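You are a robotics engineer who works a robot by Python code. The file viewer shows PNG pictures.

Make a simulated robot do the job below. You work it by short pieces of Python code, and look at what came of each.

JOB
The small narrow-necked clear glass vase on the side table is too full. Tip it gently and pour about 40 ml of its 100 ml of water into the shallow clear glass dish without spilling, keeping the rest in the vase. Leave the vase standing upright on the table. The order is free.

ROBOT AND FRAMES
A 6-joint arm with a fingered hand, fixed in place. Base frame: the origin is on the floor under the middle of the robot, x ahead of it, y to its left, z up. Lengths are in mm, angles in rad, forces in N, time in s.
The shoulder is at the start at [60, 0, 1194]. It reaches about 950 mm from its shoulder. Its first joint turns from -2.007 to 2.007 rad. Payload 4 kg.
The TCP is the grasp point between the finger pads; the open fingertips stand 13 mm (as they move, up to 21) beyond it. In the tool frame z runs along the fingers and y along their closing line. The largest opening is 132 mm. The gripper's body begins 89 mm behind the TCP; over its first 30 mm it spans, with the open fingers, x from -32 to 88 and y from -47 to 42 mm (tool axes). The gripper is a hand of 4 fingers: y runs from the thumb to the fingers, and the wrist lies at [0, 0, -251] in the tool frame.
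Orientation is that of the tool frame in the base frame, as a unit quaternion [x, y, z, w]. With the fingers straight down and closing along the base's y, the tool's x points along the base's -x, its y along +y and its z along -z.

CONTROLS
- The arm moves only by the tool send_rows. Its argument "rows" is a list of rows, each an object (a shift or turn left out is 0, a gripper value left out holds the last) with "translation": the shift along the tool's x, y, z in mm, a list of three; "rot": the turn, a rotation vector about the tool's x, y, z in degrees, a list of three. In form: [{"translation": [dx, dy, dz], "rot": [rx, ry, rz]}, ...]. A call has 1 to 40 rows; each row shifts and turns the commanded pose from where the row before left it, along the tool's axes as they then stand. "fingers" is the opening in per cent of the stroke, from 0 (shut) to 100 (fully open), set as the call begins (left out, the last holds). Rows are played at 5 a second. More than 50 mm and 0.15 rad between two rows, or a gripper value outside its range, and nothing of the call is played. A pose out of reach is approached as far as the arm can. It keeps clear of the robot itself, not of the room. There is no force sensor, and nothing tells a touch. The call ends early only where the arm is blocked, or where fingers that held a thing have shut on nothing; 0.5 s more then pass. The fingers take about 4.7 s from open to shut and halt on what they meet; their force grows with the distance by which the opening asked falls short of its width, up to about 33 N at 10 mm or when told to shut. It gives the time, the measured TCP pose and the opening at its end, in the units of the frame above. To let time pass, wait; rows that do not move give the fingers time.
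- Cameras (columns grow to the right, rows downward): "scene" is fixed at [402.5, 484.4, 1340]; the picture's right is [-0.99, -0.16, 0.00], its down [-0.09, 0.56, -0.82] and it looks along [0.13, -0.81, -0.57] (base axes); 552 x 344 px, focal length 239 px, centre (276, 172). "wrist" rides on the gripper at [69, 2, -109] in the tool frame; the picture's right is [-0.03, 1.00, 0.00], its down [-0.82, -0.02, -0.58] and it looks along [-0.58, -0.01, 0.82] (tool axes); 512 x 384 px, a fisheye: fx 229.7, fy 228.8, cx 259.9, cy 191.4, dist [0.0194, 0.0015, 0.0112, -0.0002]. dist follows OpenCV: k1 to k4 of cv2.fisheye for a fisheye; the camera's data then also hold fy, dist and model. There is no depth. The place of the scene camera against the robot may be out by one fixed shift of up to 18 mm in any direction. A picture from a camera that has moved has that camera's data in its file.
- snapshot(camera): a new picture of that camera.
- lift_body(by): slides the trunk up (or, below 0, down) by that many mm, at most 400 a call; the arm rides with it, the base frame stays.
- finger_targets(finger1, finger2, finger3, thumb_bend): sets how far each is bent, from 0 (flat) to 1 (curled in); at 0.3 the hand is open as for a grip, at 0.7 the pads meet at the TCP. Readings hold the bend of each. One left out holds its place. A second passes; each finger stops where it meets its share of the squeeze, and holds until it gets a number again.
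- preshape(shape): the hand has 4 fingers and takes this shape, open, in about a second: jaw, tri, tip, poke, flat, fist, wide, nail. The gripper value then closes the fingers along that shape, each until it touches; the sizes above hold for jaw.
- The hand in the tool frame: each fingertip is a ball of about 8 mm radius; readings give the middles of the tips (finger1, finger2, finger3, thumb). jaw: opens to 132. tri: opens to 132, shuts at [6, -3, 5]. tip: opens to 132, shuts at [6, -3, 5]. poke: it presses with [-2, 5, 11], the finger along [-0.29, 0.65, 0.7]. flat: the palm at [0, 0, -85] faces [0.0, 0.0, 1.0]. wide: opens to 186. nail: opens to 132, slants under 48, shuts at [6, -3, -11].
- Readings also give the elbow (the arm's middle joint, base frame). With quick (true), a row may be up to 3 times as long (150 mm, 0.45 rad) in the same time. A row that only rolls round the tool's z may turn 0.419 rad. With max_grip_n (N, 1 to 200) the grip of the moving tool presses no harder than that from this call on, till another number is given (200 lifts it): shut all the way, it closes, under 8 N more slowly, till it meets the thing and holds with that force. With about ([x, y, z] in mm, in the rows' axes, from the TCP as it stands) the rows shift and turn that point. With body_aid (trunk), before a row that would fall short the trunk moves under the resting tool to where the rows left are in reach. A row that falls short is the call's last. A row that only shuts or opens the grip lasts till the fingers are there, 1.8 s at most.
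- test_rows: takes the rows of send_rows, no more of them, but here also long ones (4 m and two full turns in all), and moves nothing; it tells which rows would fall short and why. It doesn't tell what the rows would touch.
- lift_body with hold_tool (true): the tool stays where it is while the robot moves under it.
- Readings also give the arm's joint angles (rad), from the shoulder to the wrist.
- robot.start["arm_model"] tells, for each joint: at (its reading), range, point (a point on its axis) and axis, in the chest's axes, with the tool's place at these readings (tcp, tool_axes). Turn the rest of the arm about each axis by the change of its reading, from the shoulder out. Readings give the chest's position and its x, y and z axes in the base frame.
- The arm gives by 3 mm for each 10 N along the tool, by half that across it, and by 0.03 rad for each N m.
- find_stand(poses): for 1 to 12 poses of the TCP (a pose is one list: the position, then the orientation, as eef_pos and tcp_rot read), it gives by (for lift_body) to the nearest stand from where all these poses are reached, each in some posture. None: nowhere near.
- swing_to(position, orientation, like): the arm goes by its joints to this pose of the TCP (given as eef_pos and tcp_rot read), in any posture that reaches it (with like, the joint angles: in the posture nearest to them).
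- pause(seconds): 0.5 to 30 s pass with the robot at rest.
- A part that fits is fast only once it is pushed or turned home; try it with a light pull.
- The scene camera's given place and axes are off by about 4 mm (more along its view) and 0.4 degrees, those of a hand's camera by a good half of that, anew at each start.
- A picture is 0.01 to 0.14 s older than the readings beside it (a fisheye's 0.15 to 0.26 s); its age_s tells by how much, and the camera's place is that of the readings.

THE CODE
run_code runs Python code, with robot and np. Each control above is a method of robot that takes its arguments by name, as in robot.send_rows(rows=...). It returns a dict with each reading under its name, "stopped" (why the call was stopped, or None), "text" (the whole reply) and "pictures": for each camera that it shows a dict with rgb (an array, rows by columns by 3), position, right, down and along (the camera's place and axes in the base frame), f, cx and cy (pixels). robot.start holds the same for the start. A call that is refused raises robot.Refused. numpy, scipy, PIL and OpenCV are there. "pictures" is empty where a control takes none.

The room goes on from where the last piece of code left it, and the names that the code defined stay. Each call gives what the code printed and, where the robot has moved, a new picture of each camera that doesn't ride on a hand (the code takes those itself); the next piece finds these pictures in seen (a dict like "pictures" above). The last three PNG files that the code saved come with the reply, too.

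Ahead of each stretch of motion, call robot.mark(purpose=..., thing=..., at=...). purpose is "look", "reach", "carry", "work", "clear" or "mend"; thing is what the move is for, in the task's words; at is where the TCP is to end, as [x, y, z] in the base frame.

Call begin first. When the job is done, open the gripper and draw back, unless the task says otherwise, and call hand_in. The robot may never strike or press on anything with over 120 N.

Request:
begin()

```text
The code runs in /workdir/runs/start0.
clock: 0.0
eef_pos: [379.2, -279.1, 1120.6]
tcp_rot: [0.0, 1.0, 0.001, -0.001]
opening: 131.9
shape: jaw
bend: [0.3, 0.3, 0.3, 0.3]
fingertips: [[18.1, 73.7, 4.9], [-17.6, 74.1, 5.2], [-18.1, -74.2, 5.0], [17.9, -74.0, 4.3]]
joint angles: [0.719, 0.372, 0.0, 1.929, 0.0, 0.843, -2.29]
elbow: [191.1, -114.7, 1543.2]
trunk travel left (down, up): [-901.0, 89.0]
chest position: [-0.0, -0.6, 1194.3]
chest axes: [[1.0, -0.0002, 0.0], [0.0002, 1.0, 0.0], [0.0, 0.0, 1.0]]
at 0 s; pictures: scene
```

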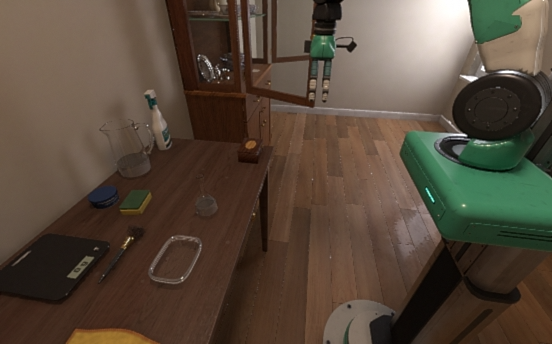

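```python
from PIL import Image
import json
s=robot.start
for k,v in s.items():
    if k not in('pictures',): print(k,v)
for c,p in s['pictures'].items():
    print(c,{k:v for k,v in p.items() if k!='rgb'})
r=robot.snapshot(camera='scene');p=r['pictures']['scene']
sc0=p
Image.fromarray(p['rgb']).resize((1656,1032),Image.BICUBIC).save('sc0.png')
Image.fromarray(p['rgb'][160:300,130:270]).resize((1120,1120),Image.BICUBIC).save('sc0c.png')
r=robot.snapshot(camera='wrist');p=r['pictures']['wrist']
w0=p
print({k:v for k,v in p.items() if k!='rgb'})
Image.fromarray(p['rgb']).resize((1536,1152),Image.BICUBIC).save('w0.png')
```

```text
stopped None
text clock: 0.0
eef_pos: [379.2, -279.1, 1120.6]
tcp_rot: [0.0, 1.0, 0.001, -0.001]
opening: 131.9
shape: jaw
bend: [0.3, 0.3, 0.3, 0.3]
fingertips: [[18.1, 73.7, 4.9], [-17.6, 74.1, 5.2], [-18.1, -74.2, 5.0], [17.9, -74.0, 4.3]]
joint angles: [0.719, 0.372, 0.0, 1.929, 0.0, 0.843, -2.29]
elbow: [191.1, -114.7, 1543.2]
trunk travel left (down, up): [-901.0, 89.0]
chest position: [-0.0, -0.6, 1194.3]
chest axes: [[1.0, -0.0002, 0.0], [0.0002, 1.0, 0.0], [0.0, 0.0, 1.0]]
clock 0.0
eef_pos [379.2, -279.1, 1120.6]
tcp_rot [0.0, 1.0, 0.001, -0.001]
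opening 131.9
shape jaw
bend [0.3, 0.3, 0.3, 0.3]
fingertips [[18.1, 73.7, 4.9], [-17.6, 74.1, 5.2], [-18.1, -74.2, 5.0], [17.9, -74.0, 4.3]]
joint angles [0.719, 0.372, 0.0, 1.929, 0.0, 0.843, -2.29]
elbow [191.1, -114.7, 1543.2]
trunk travel left (down, up) [-901.0, 89.0]
chest position [-0.0, -0.6, 1194.3]
chest axes [[1.0, -0.0002, 0.0], [0.0002, 1.0, 0.0], [0.0, 0.0, 1.0]]
arm_model {'at': [0.7189, 0.37123, 0.0, 1.92807, -0.00017, 0.8423, -2.28935], 'range': [[-1.95477, 1.95477], [-0.31416, 2.70526], [0.0, 0.0], [0.03491, 2.56563], [-2.86234, 2.86234], [-2.00713, 2.00713], [-3.00197, 3.00197]], 'point': [[60.0, 0.0, -100.0], [60.0, 0.0, 0.0], [91.9, -27.9, 109.0], [192.5, -116.0, 349.8], [265.1, -179.5, 313.6], [379.8, -279.9, 177.8], [379.8, -279.9, 107.8]], 'axis': [[0.0, 0.0, -1.0], [0.6586, 0.7525, 0.0], [0.0, 0.0, 0.0], [0.6586, 0.7525, 0.0], [0.5615, -0.4915, -0.6657], [0.6585, 0.7525, -0.0001], [0.0, -0.0001, -1.0]], 'slides': [False, False, False, False, False, False, False], 'tcp': [379.7, -279.9, -73.6], 'tool_axes': [[-1.0, 0.0003, 0.0], [0.0003, 1.0, -0.0001], [0.0, -0.0001, -1.0]]}
scene {'position': array([ 402.5,  484.4, 1340. ]), 'right': array([-0.9879, -0.1552,  0.    ]), 'down': array([-0.0886,  0.5641, -0.8209]), 'along': array([ 0.1274, -0.811 , -0.571 ]), 'f': 239.2, 'cx': 276.0, 'cy': 172.0, 'age_s': 0.032}
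wrist {'position': array([ 309.8, -277.8, 1228.9]), 'right': array([ 0.0276,  0.9997, -0.    ]), 'down': array([ 0.8157, -0.0225,  0.5782]), 'along': array([ 0.5779, -0.016 , -0.8159]), 'f': 229.7, 'cx': 259.9, 'cy': 191.4, 'fy': 228.8, 'dist': array([ 0.0194,  0.0015,  0.0112, -0.0002]), 'model': 'fisheye', 'age_s': 0.236}
{'position': array([ 309.8, -277.8, 1228.9]), 'right': array([ 0.0276,  0.9997, -0.    ]), 'down': array([ 0.8157, -0.0225,  0.5782]), 'along': array([ 0.5779, -0.016 , -0.8159]), 'f': 229.7, 'cx': 259.9, 'cy': 191.4, 'fy': 228.8, 'dist': array([ 0.0194,  0.0015,  0.0112, -0.0002]), 'model': 'fisheye', 'age_s': 0.236}
at 0 s; pictures: sc0.png, sc0c.png, w0.png
```

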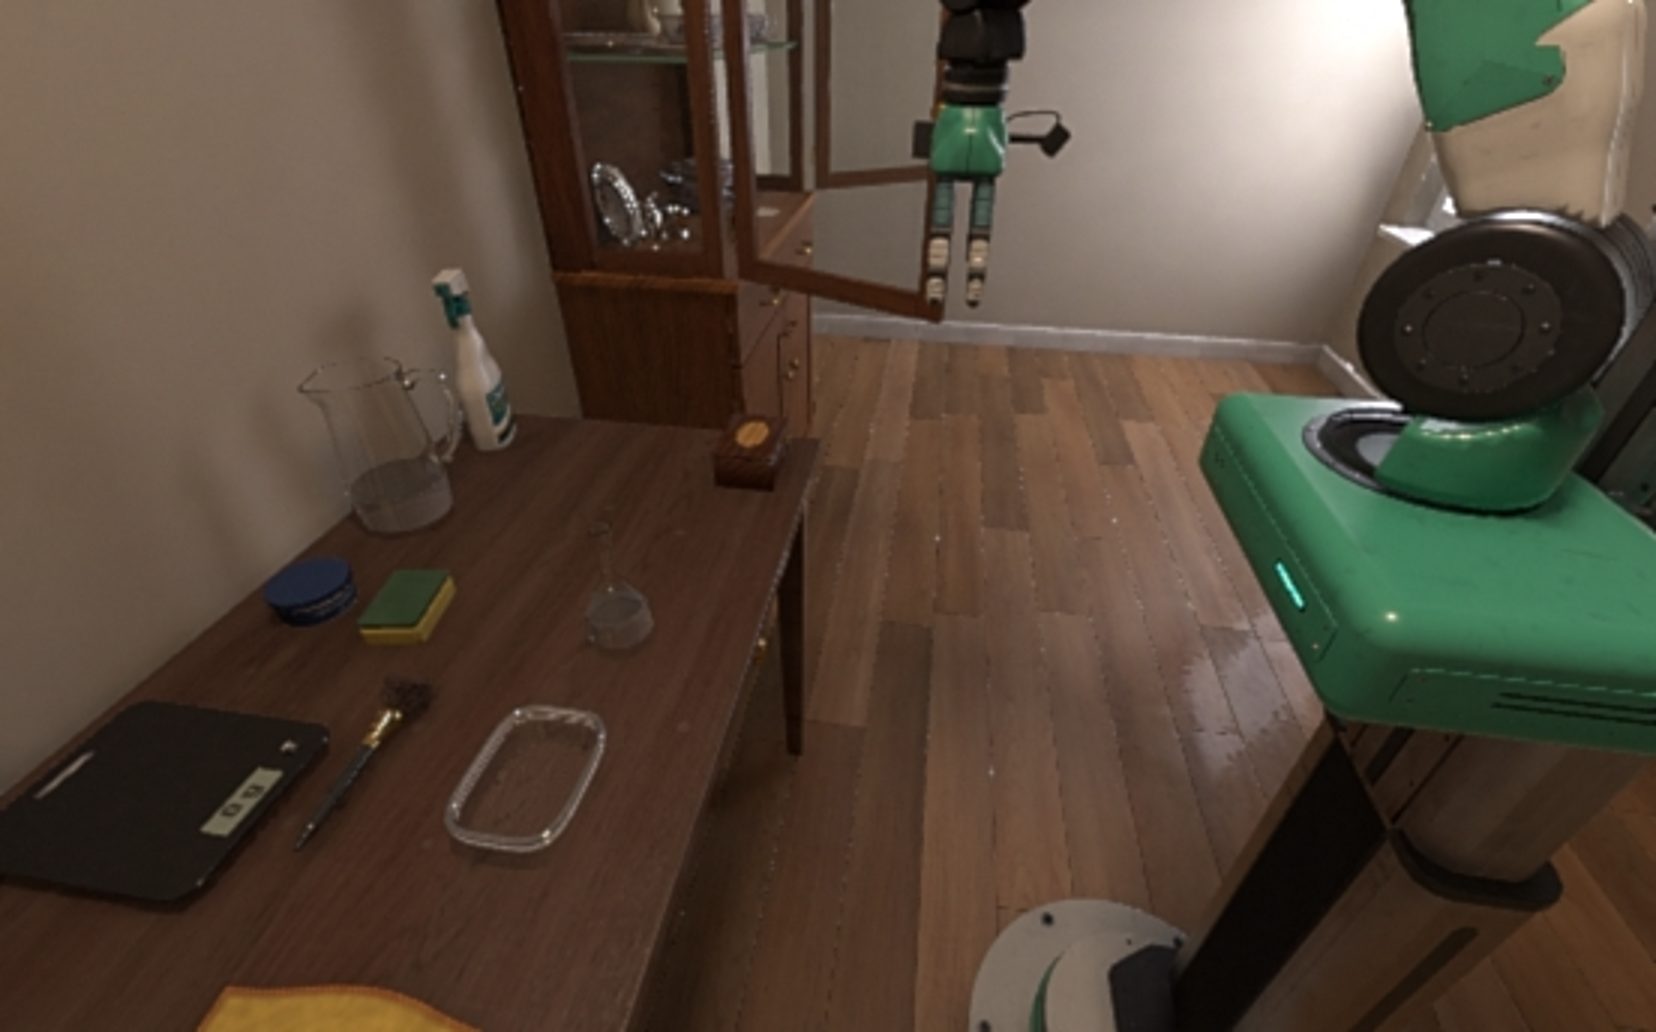

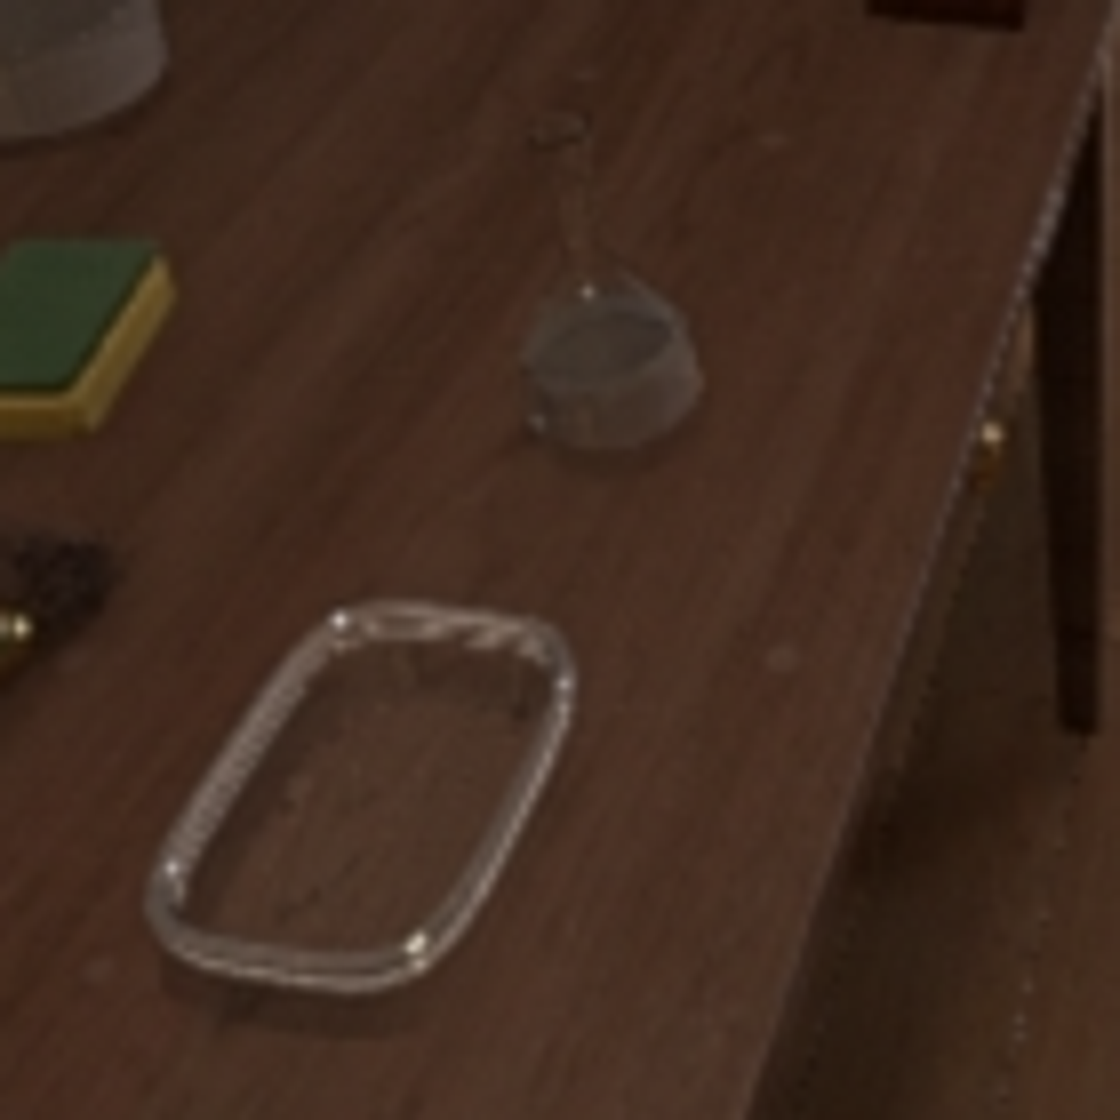

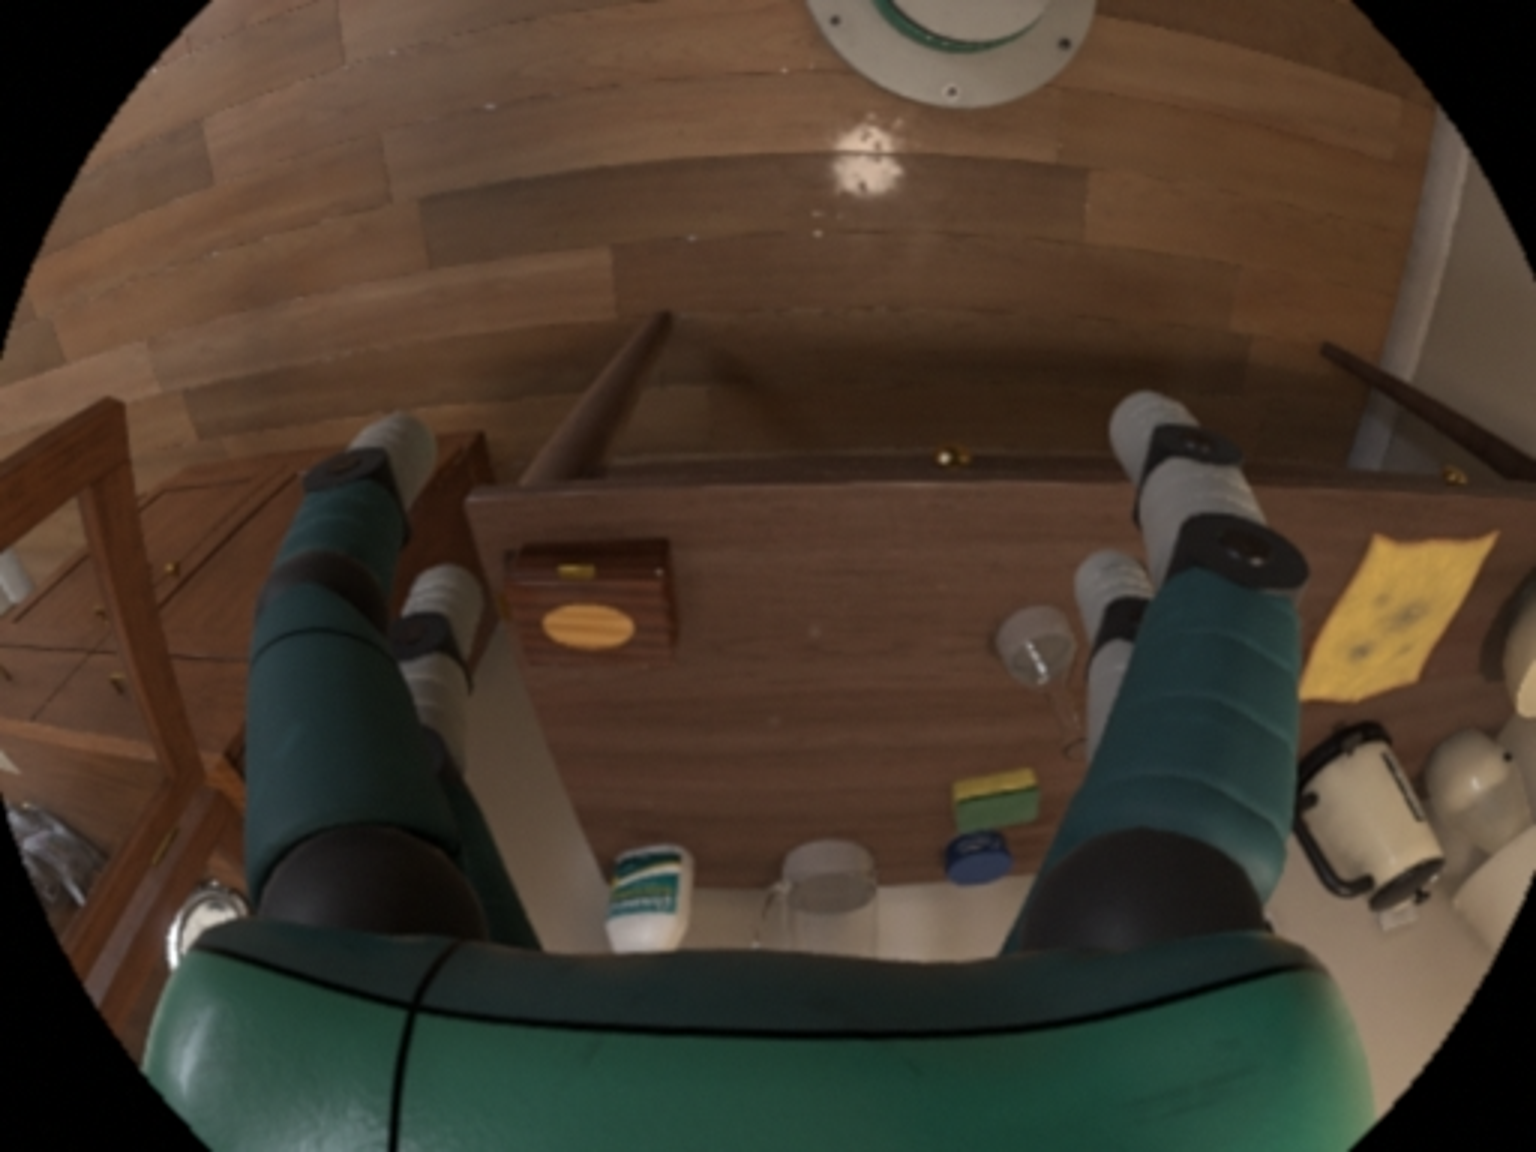

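```python
import cv2
from scipy.spatial.transform import Rotation as Rot
from scipy.optimize import least_squares
def ray(p,u,v):
    if p.get('model')=='fisheye':
        x=(u-p['cx'])/p['f'];y=(v-p['cy'])/p['fy'];td=np.hypot(x,y);k=p['dist'];t=td
        for _ in range(20):
            t=t-(t*(1+k[0]*t**2+k[1]*t**4+k[2]*t**6+k[3]*t**8)-td)/(1+3*k[0]*t**2+5*k[1]*t**4+7*k[2]*t**6+9*k[3]*t**8)
        d=np.array([x/td*np.sin(t),y/td*np.sin(t),np.cos(t)])
    else:
        d=np.array([(u-p['cx'])/p['f'],(v-p['cy'])/p['f'],1.])
    w=d[0]*p['right']+d[1]*p['down']+d[2]*p['along']
    return np.array(p['position']),w/np.linalg.norm(w)
def proj(p,P):
    P=np.atleast_2d(P)-p['position']
    x=P@p['right'];y=P@p['down'];z=P@p['along']
    if p.get('model')=='fisheye':
        r=np.hypot(x,y);t=np.arctan2(r,z);k=p['dist'];td=t*(1+k[0]*t**2+k[1]*t**4+k[2]*t**6+k[3]*t**8)
        return np.c_[p['cx']+p['f']*td*x/r,p['cy']+p['fy']*td*y/r]
    return np.c_[p['cx']+p['f']*x/z,p['cy']+p['f']*y/z]
def tri(*rs):
    A=np.zeros((3,3));b=np.zeros(3)
    for o,d in rs:
        M=np.eye(3)-np.outer(d,d);A+=M;b+=M@o
    P=np.linalg.solve(A,b)
    return P,[float(np.linalg.norm(np.cross(P-o,d))) for o,d in rs]
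def onz(p,u,v,z):
    o,d=ray(p,u,v);return o+d*(z-o[2])/d[2]
def avg(cam,n=8):
    ps=[robot.snapshot(camera=cam)['pictures'][cam] for _ in range(n)]
    p=dict(ps[-1]);p['rgb']=np.mean([q['rgb'].astype(float) for q in ps],0);p['sd']=np.std([q['rgb'].astype(float) for q in ps],0).mean()
    return p
def crop(p,u0,v0,u1,v1,name,k=10,gain=1.8,pts=None,grid=True):
    im=np.clip(p['rgb'][v0:v1,u0:u1].astype(np.float32)*gain,0,255)
    im=np.clip(cv2.resize(im,None,fx=k,fy=k,interpolation=cv2.INTER_CUBIC),0,255).astype(np.uint8).copy()
    if grid:
        for u in range((u0+9)//10*10,u1,10):
            x=int((u-u0+.5)*k);cv2.line(im,(x,0),(x,10),(255,255,0),1);cv2.putText(im,str(u),(x-12,22),0,.4,(255,255,0),1)
        for v in range((v0+9)//10*10,v1,10):
            y=int((v-v0+.5)*k);cv2.line(im,(0,y),(10,y),(255,255,0),1);cv2.putText(im,str(v),(12,y+4),0,.4,(255,255,0),1)
    if pts is not None:
        for u,v in pts: cv2.circle(im,(int((u-u0+.5)*k),int((v-v0+.5)*k)),1,(0,255,0),-1)
    Image.fromarray(im).save(name)
sc0=avg('scene');w0=avg('wrist');print(sc0['sd'],w0['sd'])
print(robot.snapshot(camera='scene').get('clock'))
for n,a,b in [('corner',(820,440),(468,497)),('boxoval',(752,433),(588,626)),('knob',(762,647),(950,457)),('mouth',(598,528),(1075,748)),('water',(615,610),(1038,660)),('sponge',(451,571),(955,803)),('tin',(308,580),(980,866))]:
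    print(n,tri(ray(sc0,a[0]/3-.5,a[1]/3-.5),ray(w0,b[0]/3-.5,b[1]/3-.5)))
crop(sc0,175,165,235,230,'a.png',k=16,gain=2.2)
crop(w0,315,190,385,265,'b.png',k=14,gain=1.8)
```

```text
0.6895965365359048 2.5120369361785326
None
corner (array([ 570.10565894, -549.22657939,  758.98182206]), [13.093343571497435, 13.093343571497412])
boxoval (array([ 658.6278111 , -444.40405957,  819.69787008]), [11.254104938575695, 11.25410493857545])
knob (array([ 577.44434591, -137.63068813,  690.92212956]), [9.303613033227743, 9.303613033227704])
mouth (array([719.33413045, -61.1568595 , 909.24518546]), [9.649134747652075, 9.649134747652269])
water (array([721.60581606, -61.09816783, 800.25735734]), [7.7708655041599926, 7.770865504160024])
sponge (array([ 947.25168658, -103.0552413 ,  790.9863668 ]), [9.072930332589868, 9.07293033259004])
tin (array([1086.883293  ,  -49.05962857,  799.71502962]), [12.36342106068058, 12.363421060680915])
at 0 s; pictures: a.png, b.png
```

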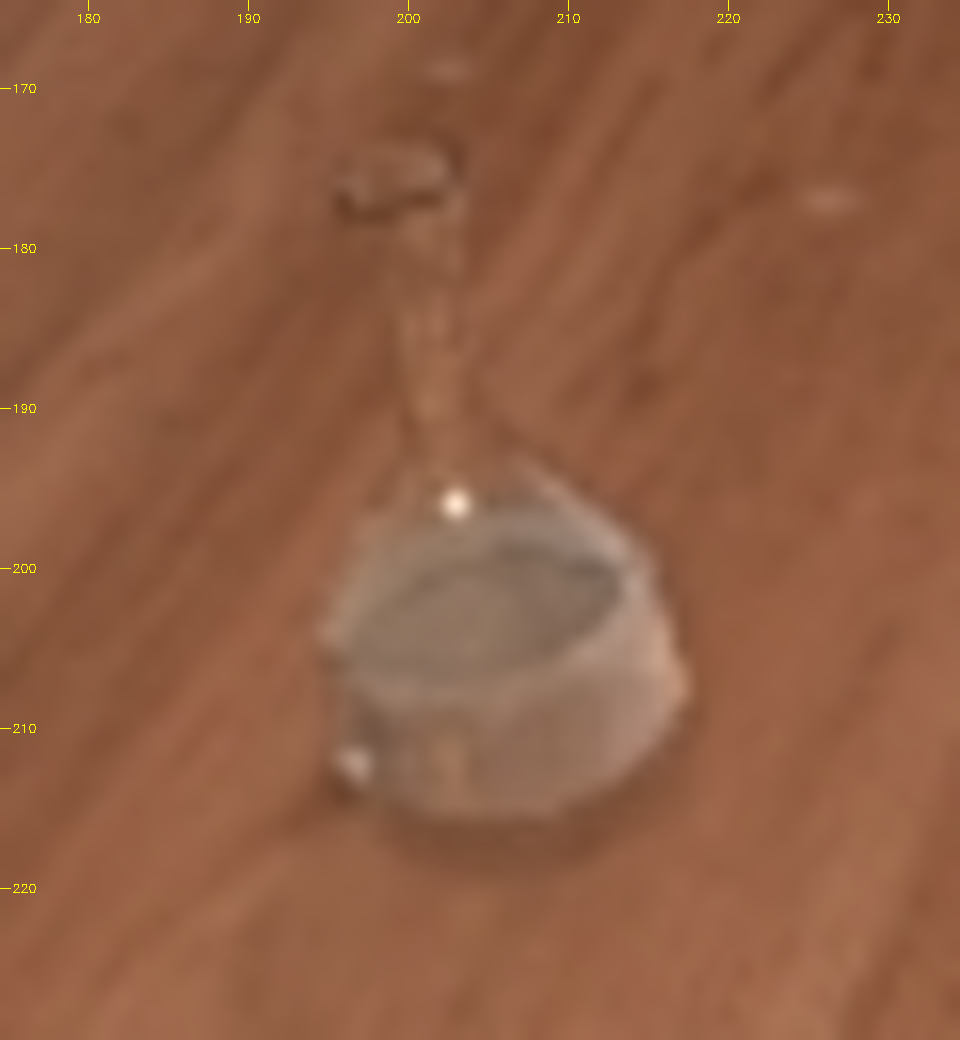

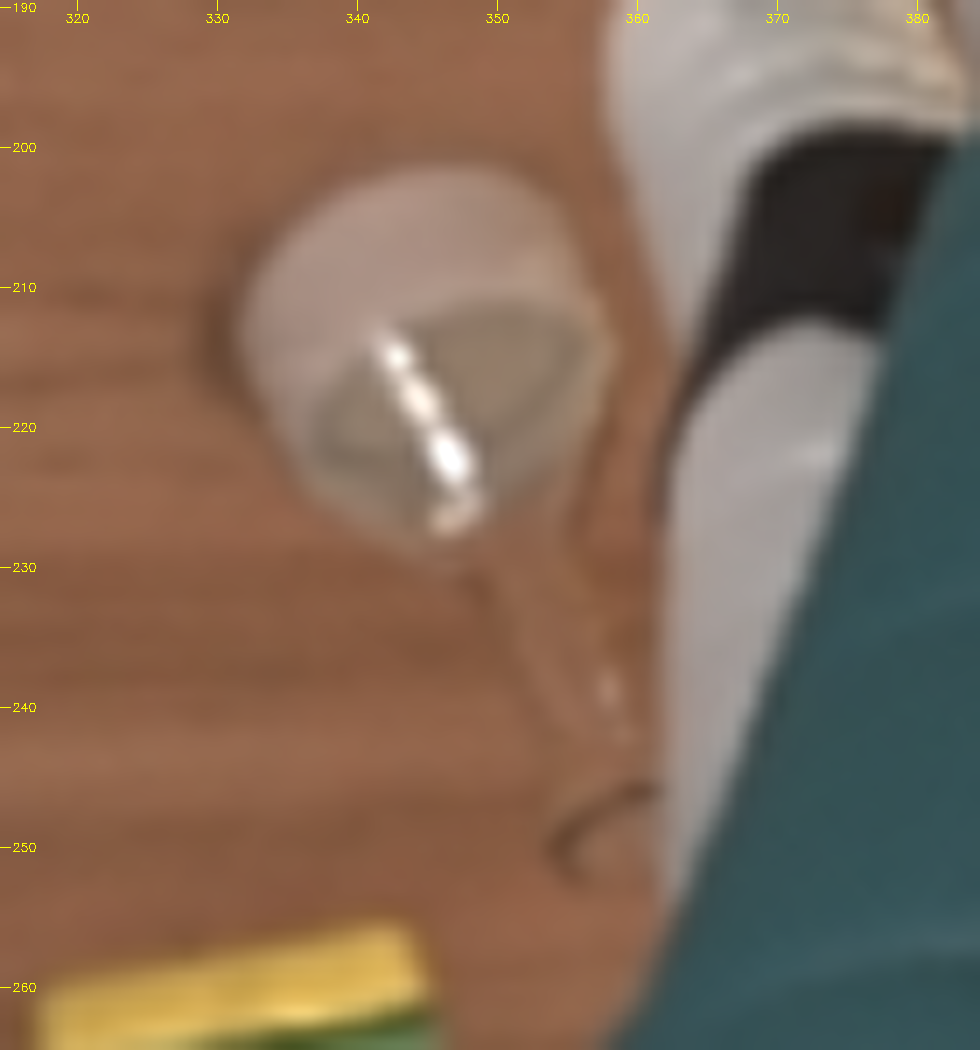

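```python
last=robot.start
def pose(r): return np.array(r['eef_pos'],float),Rot.from_quat(r['tcp_rot'])
P,R=pose(last)
tips=R.apply(last['fingertips'])+P
print(tips,proj(sc0,tips))
crop(sc0,295,20,365,110,'a.png',k=12,gain=1.3,pts=proj(sc0,np.vstack([tips,w0['position']])))
crop(sc0,140,225,215,295,'b.png',k=14,gain=2)
for z in (760,790):print([onz(sc0,u,v,z).round() for u,v in[(175,260),(172,235),(203,239),(182,286),(146,280)]])
am=robot.start['arm_model']
def fk(q,chest=np.array([0,-0.6,1194.3])):
    p=np.array(am['tcp']);Rm=np.array(am['tool_axes']).T
    for i in range(6,-1,-1):
        a=np.array(am['axis'][i])
        if np.linalg.norm(a)<.5: continue
        r=Rot.from_rotvec(a/np.linalg.norm(a)*(q[i]-am['at'][i]));c=np.array(am['point'][i])
        p=r.apply(p-c)+c;Rm=r.as_matrix()@Rm
    return p+chest,Rot.from_matrix(Rm)
def ik(P,R,q0):
    idx=[0,1,3,4,5,6]
    def f(x):
        q=np.zeros(7);q[idx]=x;p,r=fk(q);return np.r_[(p-P)/200,(r*R.inv()).as_rotvec()]
    s=least_squares(f,np.array(q0)[idx]);q=np.zeros(7);q[idx]=s.x;return q,s.cost
def Rside(yaw,pitch=0,roll=0):
    R0=Rot.from_matrix(np.array([[0,0,1],[0,-1,0],[1,0,0]]).T)
    return Rot.from_euler('z',yaw,degrees=True)*Rot.from_euler('y',pitch,degrees=True)*R0*Rot.from_euler('z',roll,degrees=True)
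for Pp,Rr in [((590,-49,875),Rside(-5)),((720,-61,865),Rside(-5)),((720,-61,805),Rside(-5)),((720,90,850),Rside(0,0,-90))]:
    print(ik(np.array(Pp),Rr,[0,1.3,0,1.5,0,-1.3,0]), robot.find_stand(poses=[list(map(float,Pp))+list(Rr.as_quat())])['text'])
```

```text
[[ 361.09038362 -205.39038362 1115.88361923]
 [ 396.78971302 -204.98971302 1115.51302057]
 [ 397.28981542 -353.28981542 1115.41542037]
 [ 361.29128782 -353.09128782 1116.18781742]] [[327.88714831 101.35154368]
 [315.24285354 100.89063456]
 [316.06424337  86.71232081]
 [326.92439445  86.95622067]]
[array([743., 127., 760.]), array([796.,  46., 760.]), array([695.,  46., 760.]), array([688., 194., 760.]), array([787., 194., 760.])]
[array([725., 145., 790.]), array([775.,  69., 790.]), array([680.,  69., 790.]), array([673., 209., 790.]), array([767., 209., 790.])]
(array([ 0.09436174,  1.57075095,  0.        ,  2.06338023, -0.008123  ,
       -2.06324832,  1.56700978]), np.float64(7.752358666269515e-27)) by: -200.0
(array([ 0.09360986,  1.54608285,  0.        ,  1.65080936, -0.00642537,
       -1.62602184,  1.57047795]), np.float64(5.938412910182649e-21)) by: 0.0
(array([ 0.09360986,  1.70314074,  0.        ,  1.46349858, -0.00641794,
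       -1.59576957,  1.570671  ]), np.float64(4.1308438943232815e-18)) by: -100.0
(array([-0.21809134,  1.58615392,  0.        ,  1.58234234,  0.21809481,
       -1.59698063,  0.00583757]), np.float64(3.548802753400822e-19)) by: 0.0
at 0 s; pictures: scene, a.png, b.png
```

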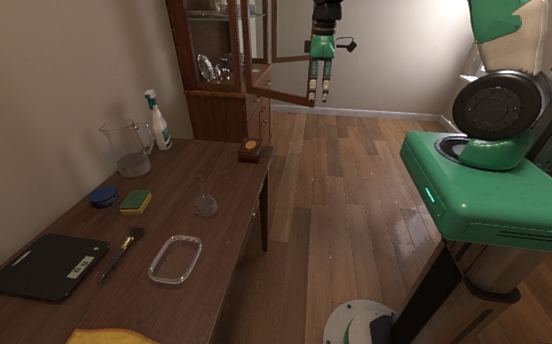

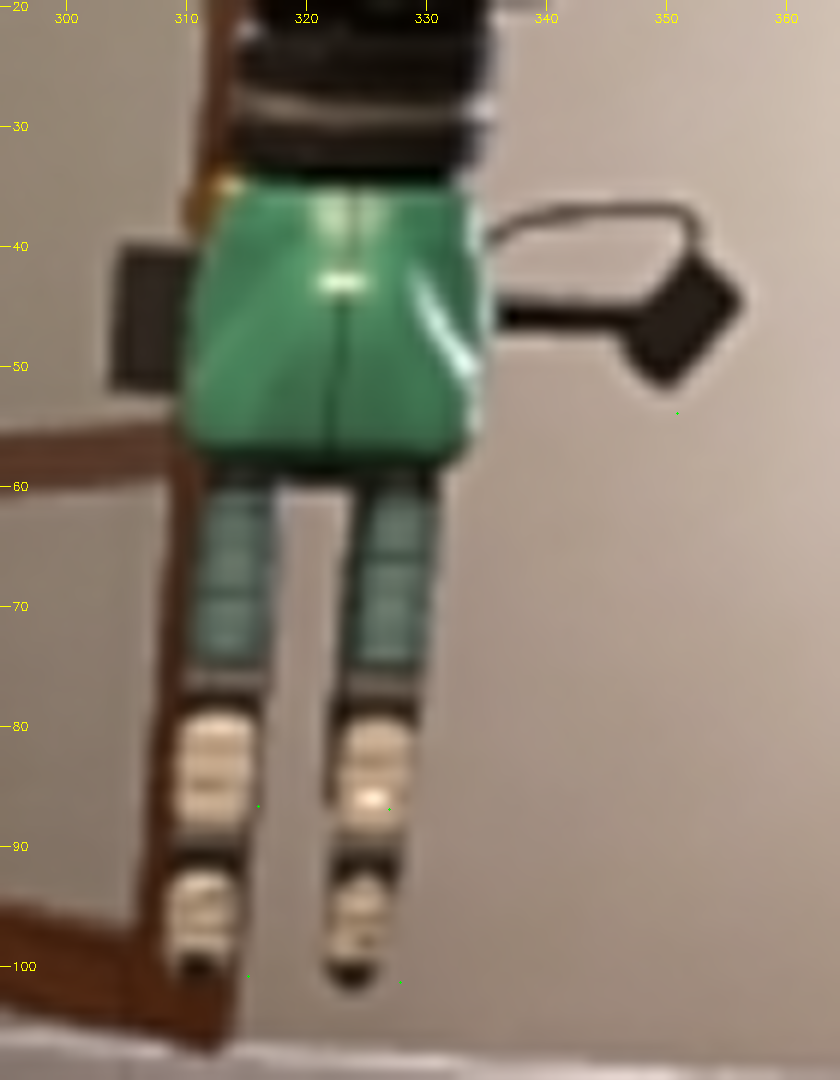

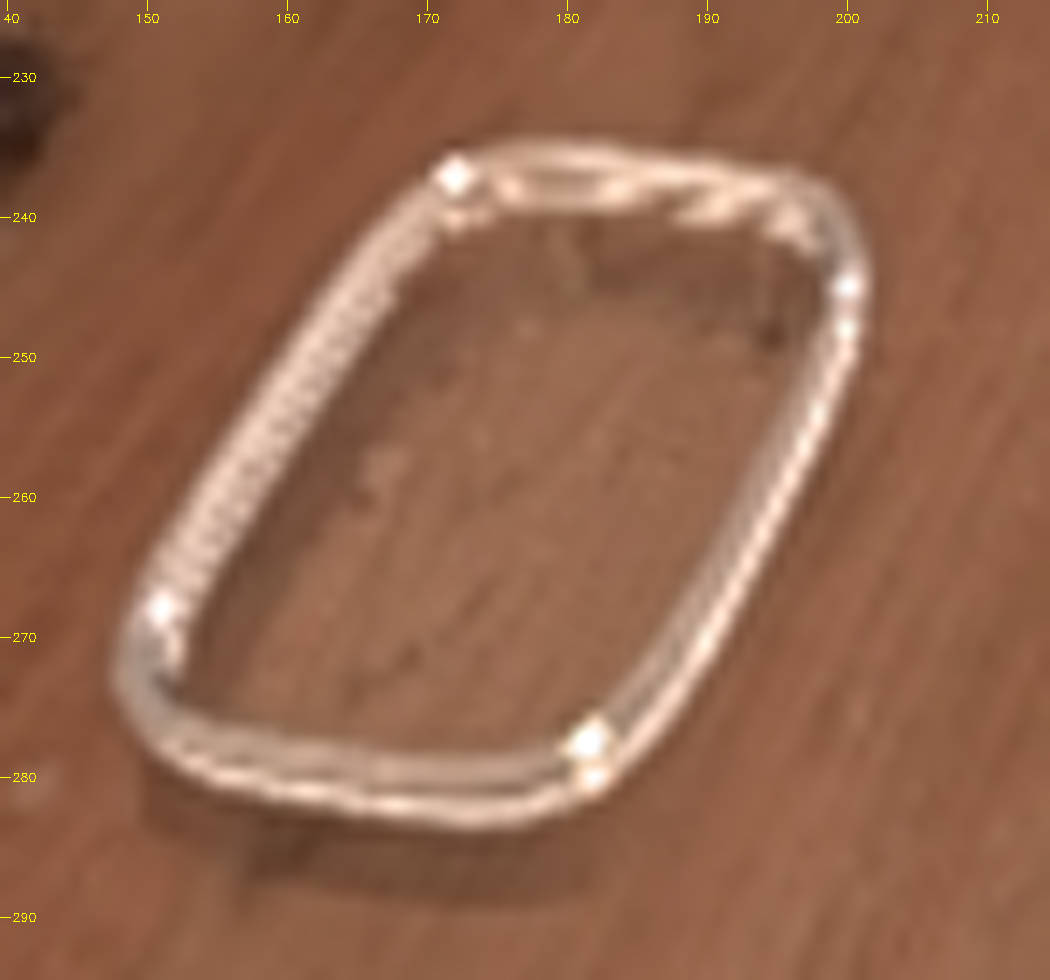

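```python
for dz in (-150,-200):
    print(dz)
    for Pp,Rr in [((600,-50,870),Rside(-5)),((715,-61,865),Rside(-5)),((715,-61,805),Rside(-5)),((715,90,850),Rside(0,0,-90))]:
        print(ik(np.array(Pp)-[0,0,dz],Rr,[0,1.3,0,1.5,0,-1.3,0])[0].round(2))
dz=-200
q1=ik(np.array((600,-50,870))-[0,0,dz],Rside(-5),[0,1.3,0,1.5,0,-1.3,0])[0]
q0=np.array(am['at'])
for t in np.linspace(0,1,11):
    p,r=fk(q0+(q1-q0)*t);print((p+[0,0,dz]).round(),r.apply([0,0,1]).round(2),r.apply([1,0,0]).round(2))
```

```text
-150
[ 0.09  1.17  0.    2.37 -0.01 -1.97  1.57]
[ 0.09  1.16  0.    1.99 -0.01 -1.58  1.57]
[ 0.09  1.32  0.    1.88 -0.01 -1.63  1.57]
[-0.22  1.2   0.    1.94  0.22 -1.57  0.  ]
-200
[ 0.09  1.02  0.    2.45 -0.01 -1.9   1.57]
[ 0.09  1.03  0.    2.06 -0.01 -1.52  1.57]
[ 0.09  1.19  0.    1.98 -0.01 -1.59  1.57]
[-0.22  1.07  0.    2.02  0.22 -1.52 -0.01]
[ 380. -280.  921.] [-0. -0. -1.] [-1.  0. -0.]
[ 428. -284.  884.] [ 0.12 -0.1  -0.99] [-0.94  0.31 -0.15]
[ 474. -280.  854.] [ 0.26 -0.17 -0.95] [-0.76  0.57 -0.31]
[ 516. -269.  832.] [ 0.39 -0.23 -0.89] [-0.48  0.77 -0.41]
[ 553. -250.  818.] [ 0.52 -0.27 -0.81] [-0.16  0.9  -0.4 ]
[ 583. -225.  811.] [ 0.65 -0.28 -0.71] [ 0.14  0.96 -0.25]
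[ 605. -195.  811.] [ 0.76 -0.27 -0.59] [0.35 0.94 0.02]
[ 618. -161.  818.] [ 0.86 -0.24 -0.45] [0.42 0.83 0.36]
[ 622. -124.  830.] [ 0.93 -0.2  -0.31] [0.36 0.64 0.68]
[616. -87. 848.] [ 0.98 -0.15 -0.16] [0.2  0.35 0.91]
[600. -50. 870.] [ 1.   -0.09  0.  ] [-0. -0.  1.]
at 0 s; pictures: none, as the robot has not moved
```

```python
def mkrows(P0,R0,poses):
    rows=[]
    for P,R in poses:
        rows.append({'translation':[float(x) for x in R0.inv().apply(P-P0)],'rot':[float(x) for x in (R0.inv()*R).as_rotvec(degrees=True)]})
        P0,R0=np.array(P,float),R
    return rows
def ease(n):
    t=np.arange(1,n+1)/n;return .5-.5*np.cos(np.pi*t)
def trap(n,a=4):
    v=np.minimum(np.minimum(np.arange(1,n+1),np.arange(n,0,-1)),a).astype(float);return np.cumsum(v)/v.sum()
def show(r):
    print({k:r[k] for k in ('stopped','clock','eef_pos','tcp_rot','opening','bend','fingertips','joint angles','chest position')})
robot.mark(purpose='reach',thing='small narrow-necked glass vase',at=[610,-51,870])
last=robot.lift_body(by=-180);show(last)
P0,R0=pose(last);dz=last['chest position'][2]-1194.3
q0=np.array(last['joint angles']);q1=ik(np.array((610,-51,870))-[0,0,dz],Rside(-5),[0,1.3,0,1.5,0,-1.3,0])[0]
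poses=[]
for t in trap(30,4):
    p,r=fk(q0+(q1-q0)*t);p[2]=P0[2]+(870-P0[2])*t;poses.append((p,r))
rows=mkrows(P0,R0,poses)
print(max(np.linalg.norm(r['rot']) for r in rows),max(np.linalg.norm(r['translation']) for r in rows))
print(robot.test_rows(rows=rows)['text'])
```

```text
{'stopped': None, 'clock': 2.7, 'eef_pos': [380.0, -281.2, 941.3], 'tcp_rot': [0.0, 1.0, 0.001, -0.001], 'opening': 131.9, 'bend': [0.3, 0.3, 0.3, 0.3], 'fingertips': [[18.1, 73.7, 4.9], [-17.6, 74.1, 5.2], [-18.1, -74.2, 5.0], [17.9, -74.0, 4.3]], 'joint angles': [0.719, 0.37, 0.0, 1.929, 0.0, 0.841, -2.29], 'chest position': [-0.0, -0.8, 1013.4]}
8.813856858066506 18.571203063862367
every row is in reach
fingertips at the last pose, as now bent (base frame): [[608.0, -124.0, 887.0], [608.0, -124.0, 851.0], [621.0, 23.0, 851.0], [621.0, 23.0, 887.0]]
at 3 s; pictures: scene
```

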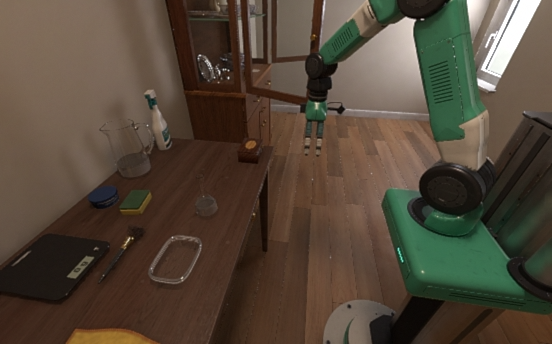

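```python
sc1=avg('scene',4);w1=avg('wrist');st1=last
poses=[]
for t in trap(32,4):
    p,r=fk(q0+(q1-q0)*t);p[2]=P0[2]+(870-P0[2])*t;poses.append((p,r))
rows=mkrows(P0,R0,poses)
last=robot.send_rows(rows=rows,fingers=80);show(last)
sc2=avg('scene',4);w2=avg('wrist',12);st2=last
crop(w2,0,0,512,384,'a.png',k=3,gain=1.4,grid=False)
crop(w1,0,0,512,384,'b.png',k=3,gain=1.4,grid=False)
```

```text
{'stopped': None, 'clock': 9.6, 'eef_pos': [611.0, -48.7, 869.5], 'tcp_rot': [0.705, -0.032, 0.708, 0.03], 'opening': 103.8, 'bend': [0.38, 0.38, 0.38, 0.39], 'fingertips': [[18.5, 61.0, 5.5], [-18.2, 60.8, 5.4], [-17.7, -60.8, 5.4], [18.0, -61.0, 5.4]], 'joint angles': [0.091, 1.082, 0.0, 2.384, -0.002, -1.901, 1.573], 'chest position': [0.1, -0.8, 1013.4]}
at 10 s; pictures: scene, a.png, b.png
```

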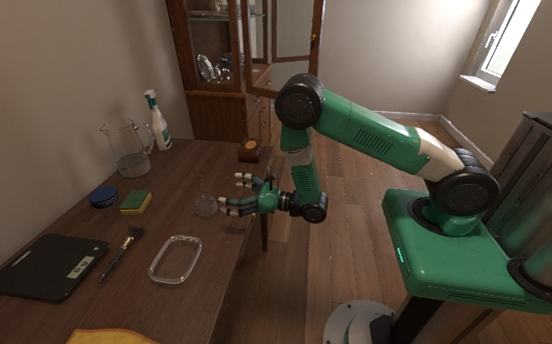

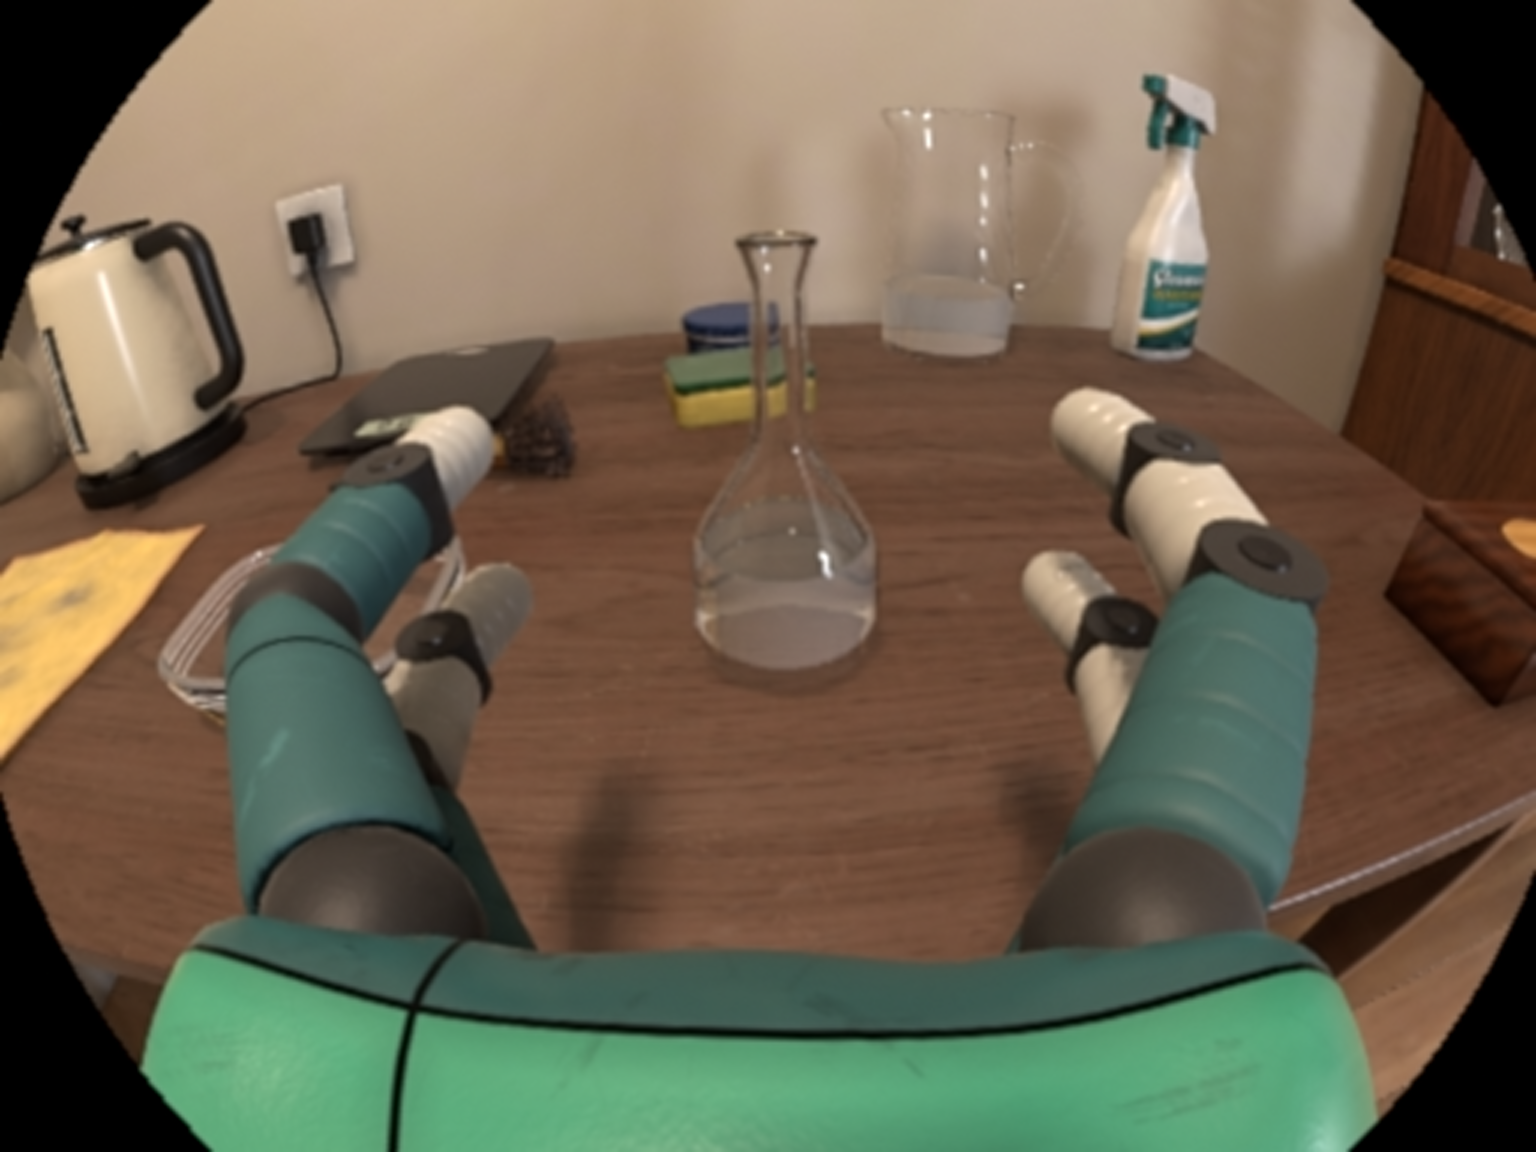

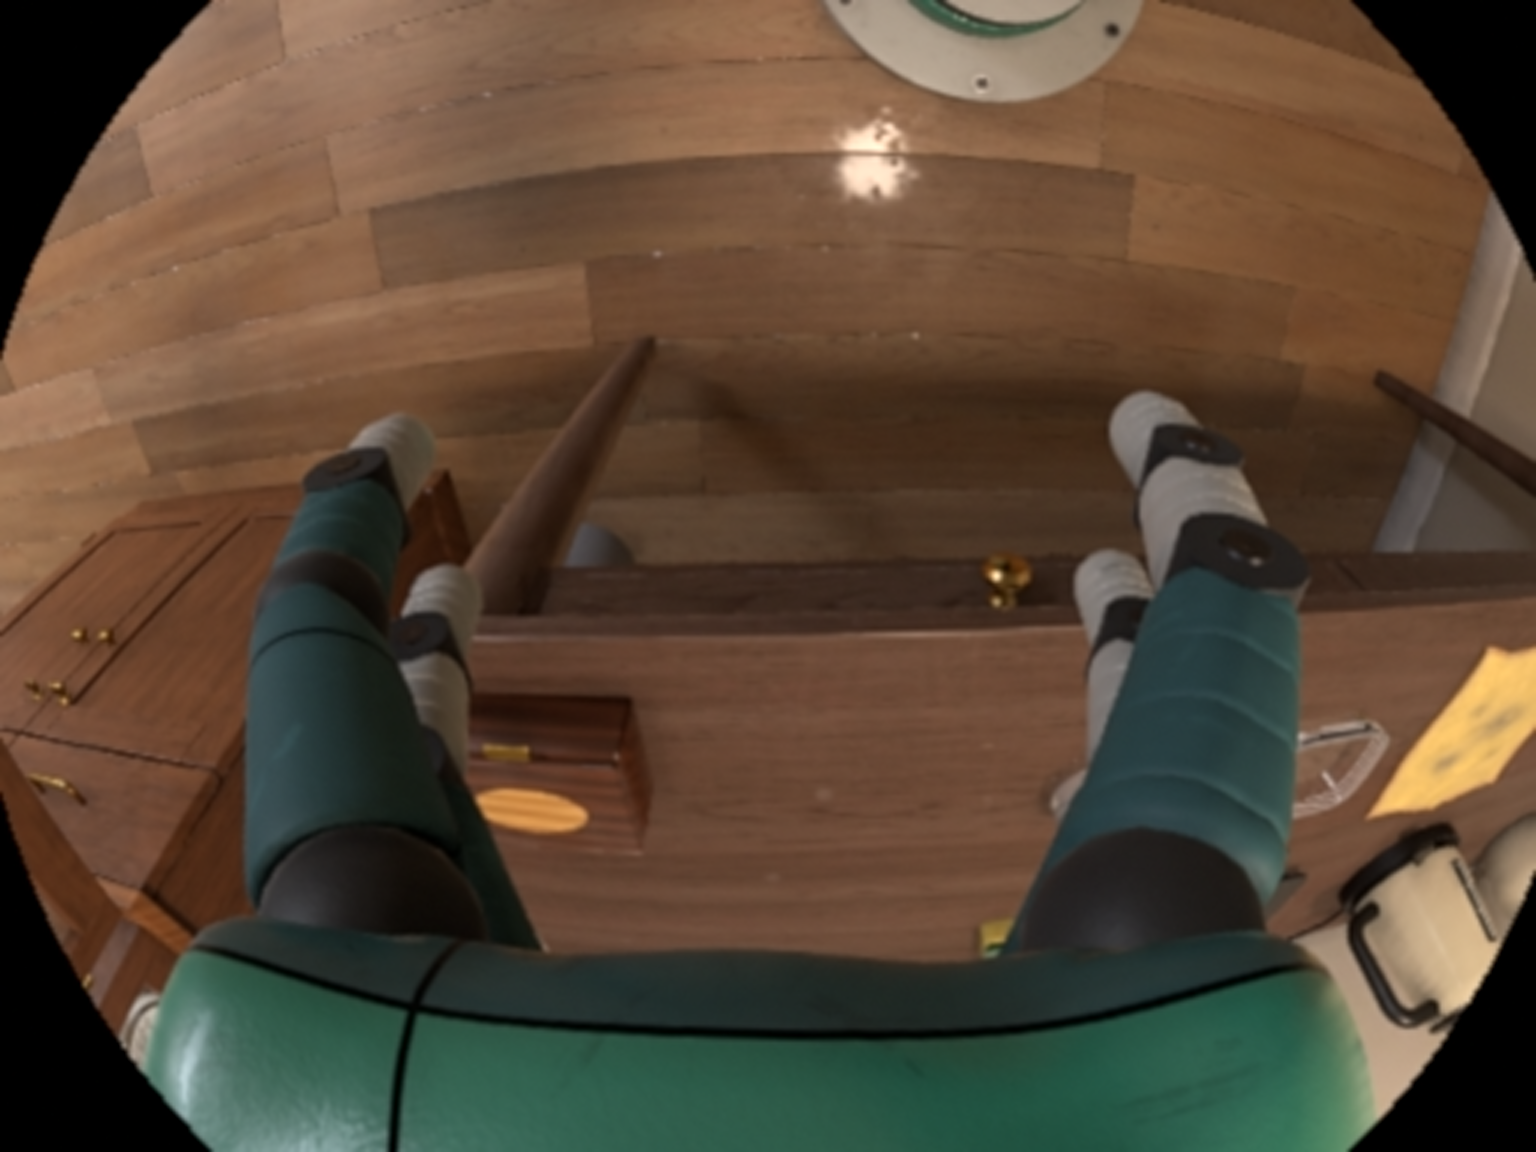

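```python
w2=avg('wrist',30)
crop(w2,220,135,305,240,'a.png',k=12,gain=1.9)
crop(w2,230,68,290,160,'b.png',k=12,gain=1.6)
print(tri(ray(w2,258.6,79),ray(w0,359.3,249.6)))
print(tri(ray(w2,261,179),ray(w0,346.5,218.5)))
print({k:v for k,v in w2.items() if k!='rgb'})
crop(sc2,190,160,300,235,'c.png',k=12,gain=1.6,pts=proj(sc2,pose(last)[1].apply(last['fingertips'])+pose(last)[0]))
```

```text
(array([706.96364724, -59.14372263, 910.62567608]), [1.13243634427502, 1.1324363442751335])
(array([707.44501931, -59.53105537, 804.32972692]), [3.104816957170118, 3.1048169571700903])
{'position': array([500.3, -41.6, 936.9]), 'right': array([-0.0893, -0.9957, -0.0271]), 'down': array([-0.5697,  0.0735, -0.8185]), 'along': array([ 0.817 , -0.0576, -0.5738]), 'f': 229.7, 'cx': 259.9, 'cy': 191.4, 'fy': 228.8, 'dist': array([ 0.0194,  0.0015,  0.0112, -0.0002]), 'model': 'fisheye', 'age_s': 0.227, 'sd': np.float64(3.4956403876367643)}
at 10 s; pictures: a.png, b.png, c.png
```

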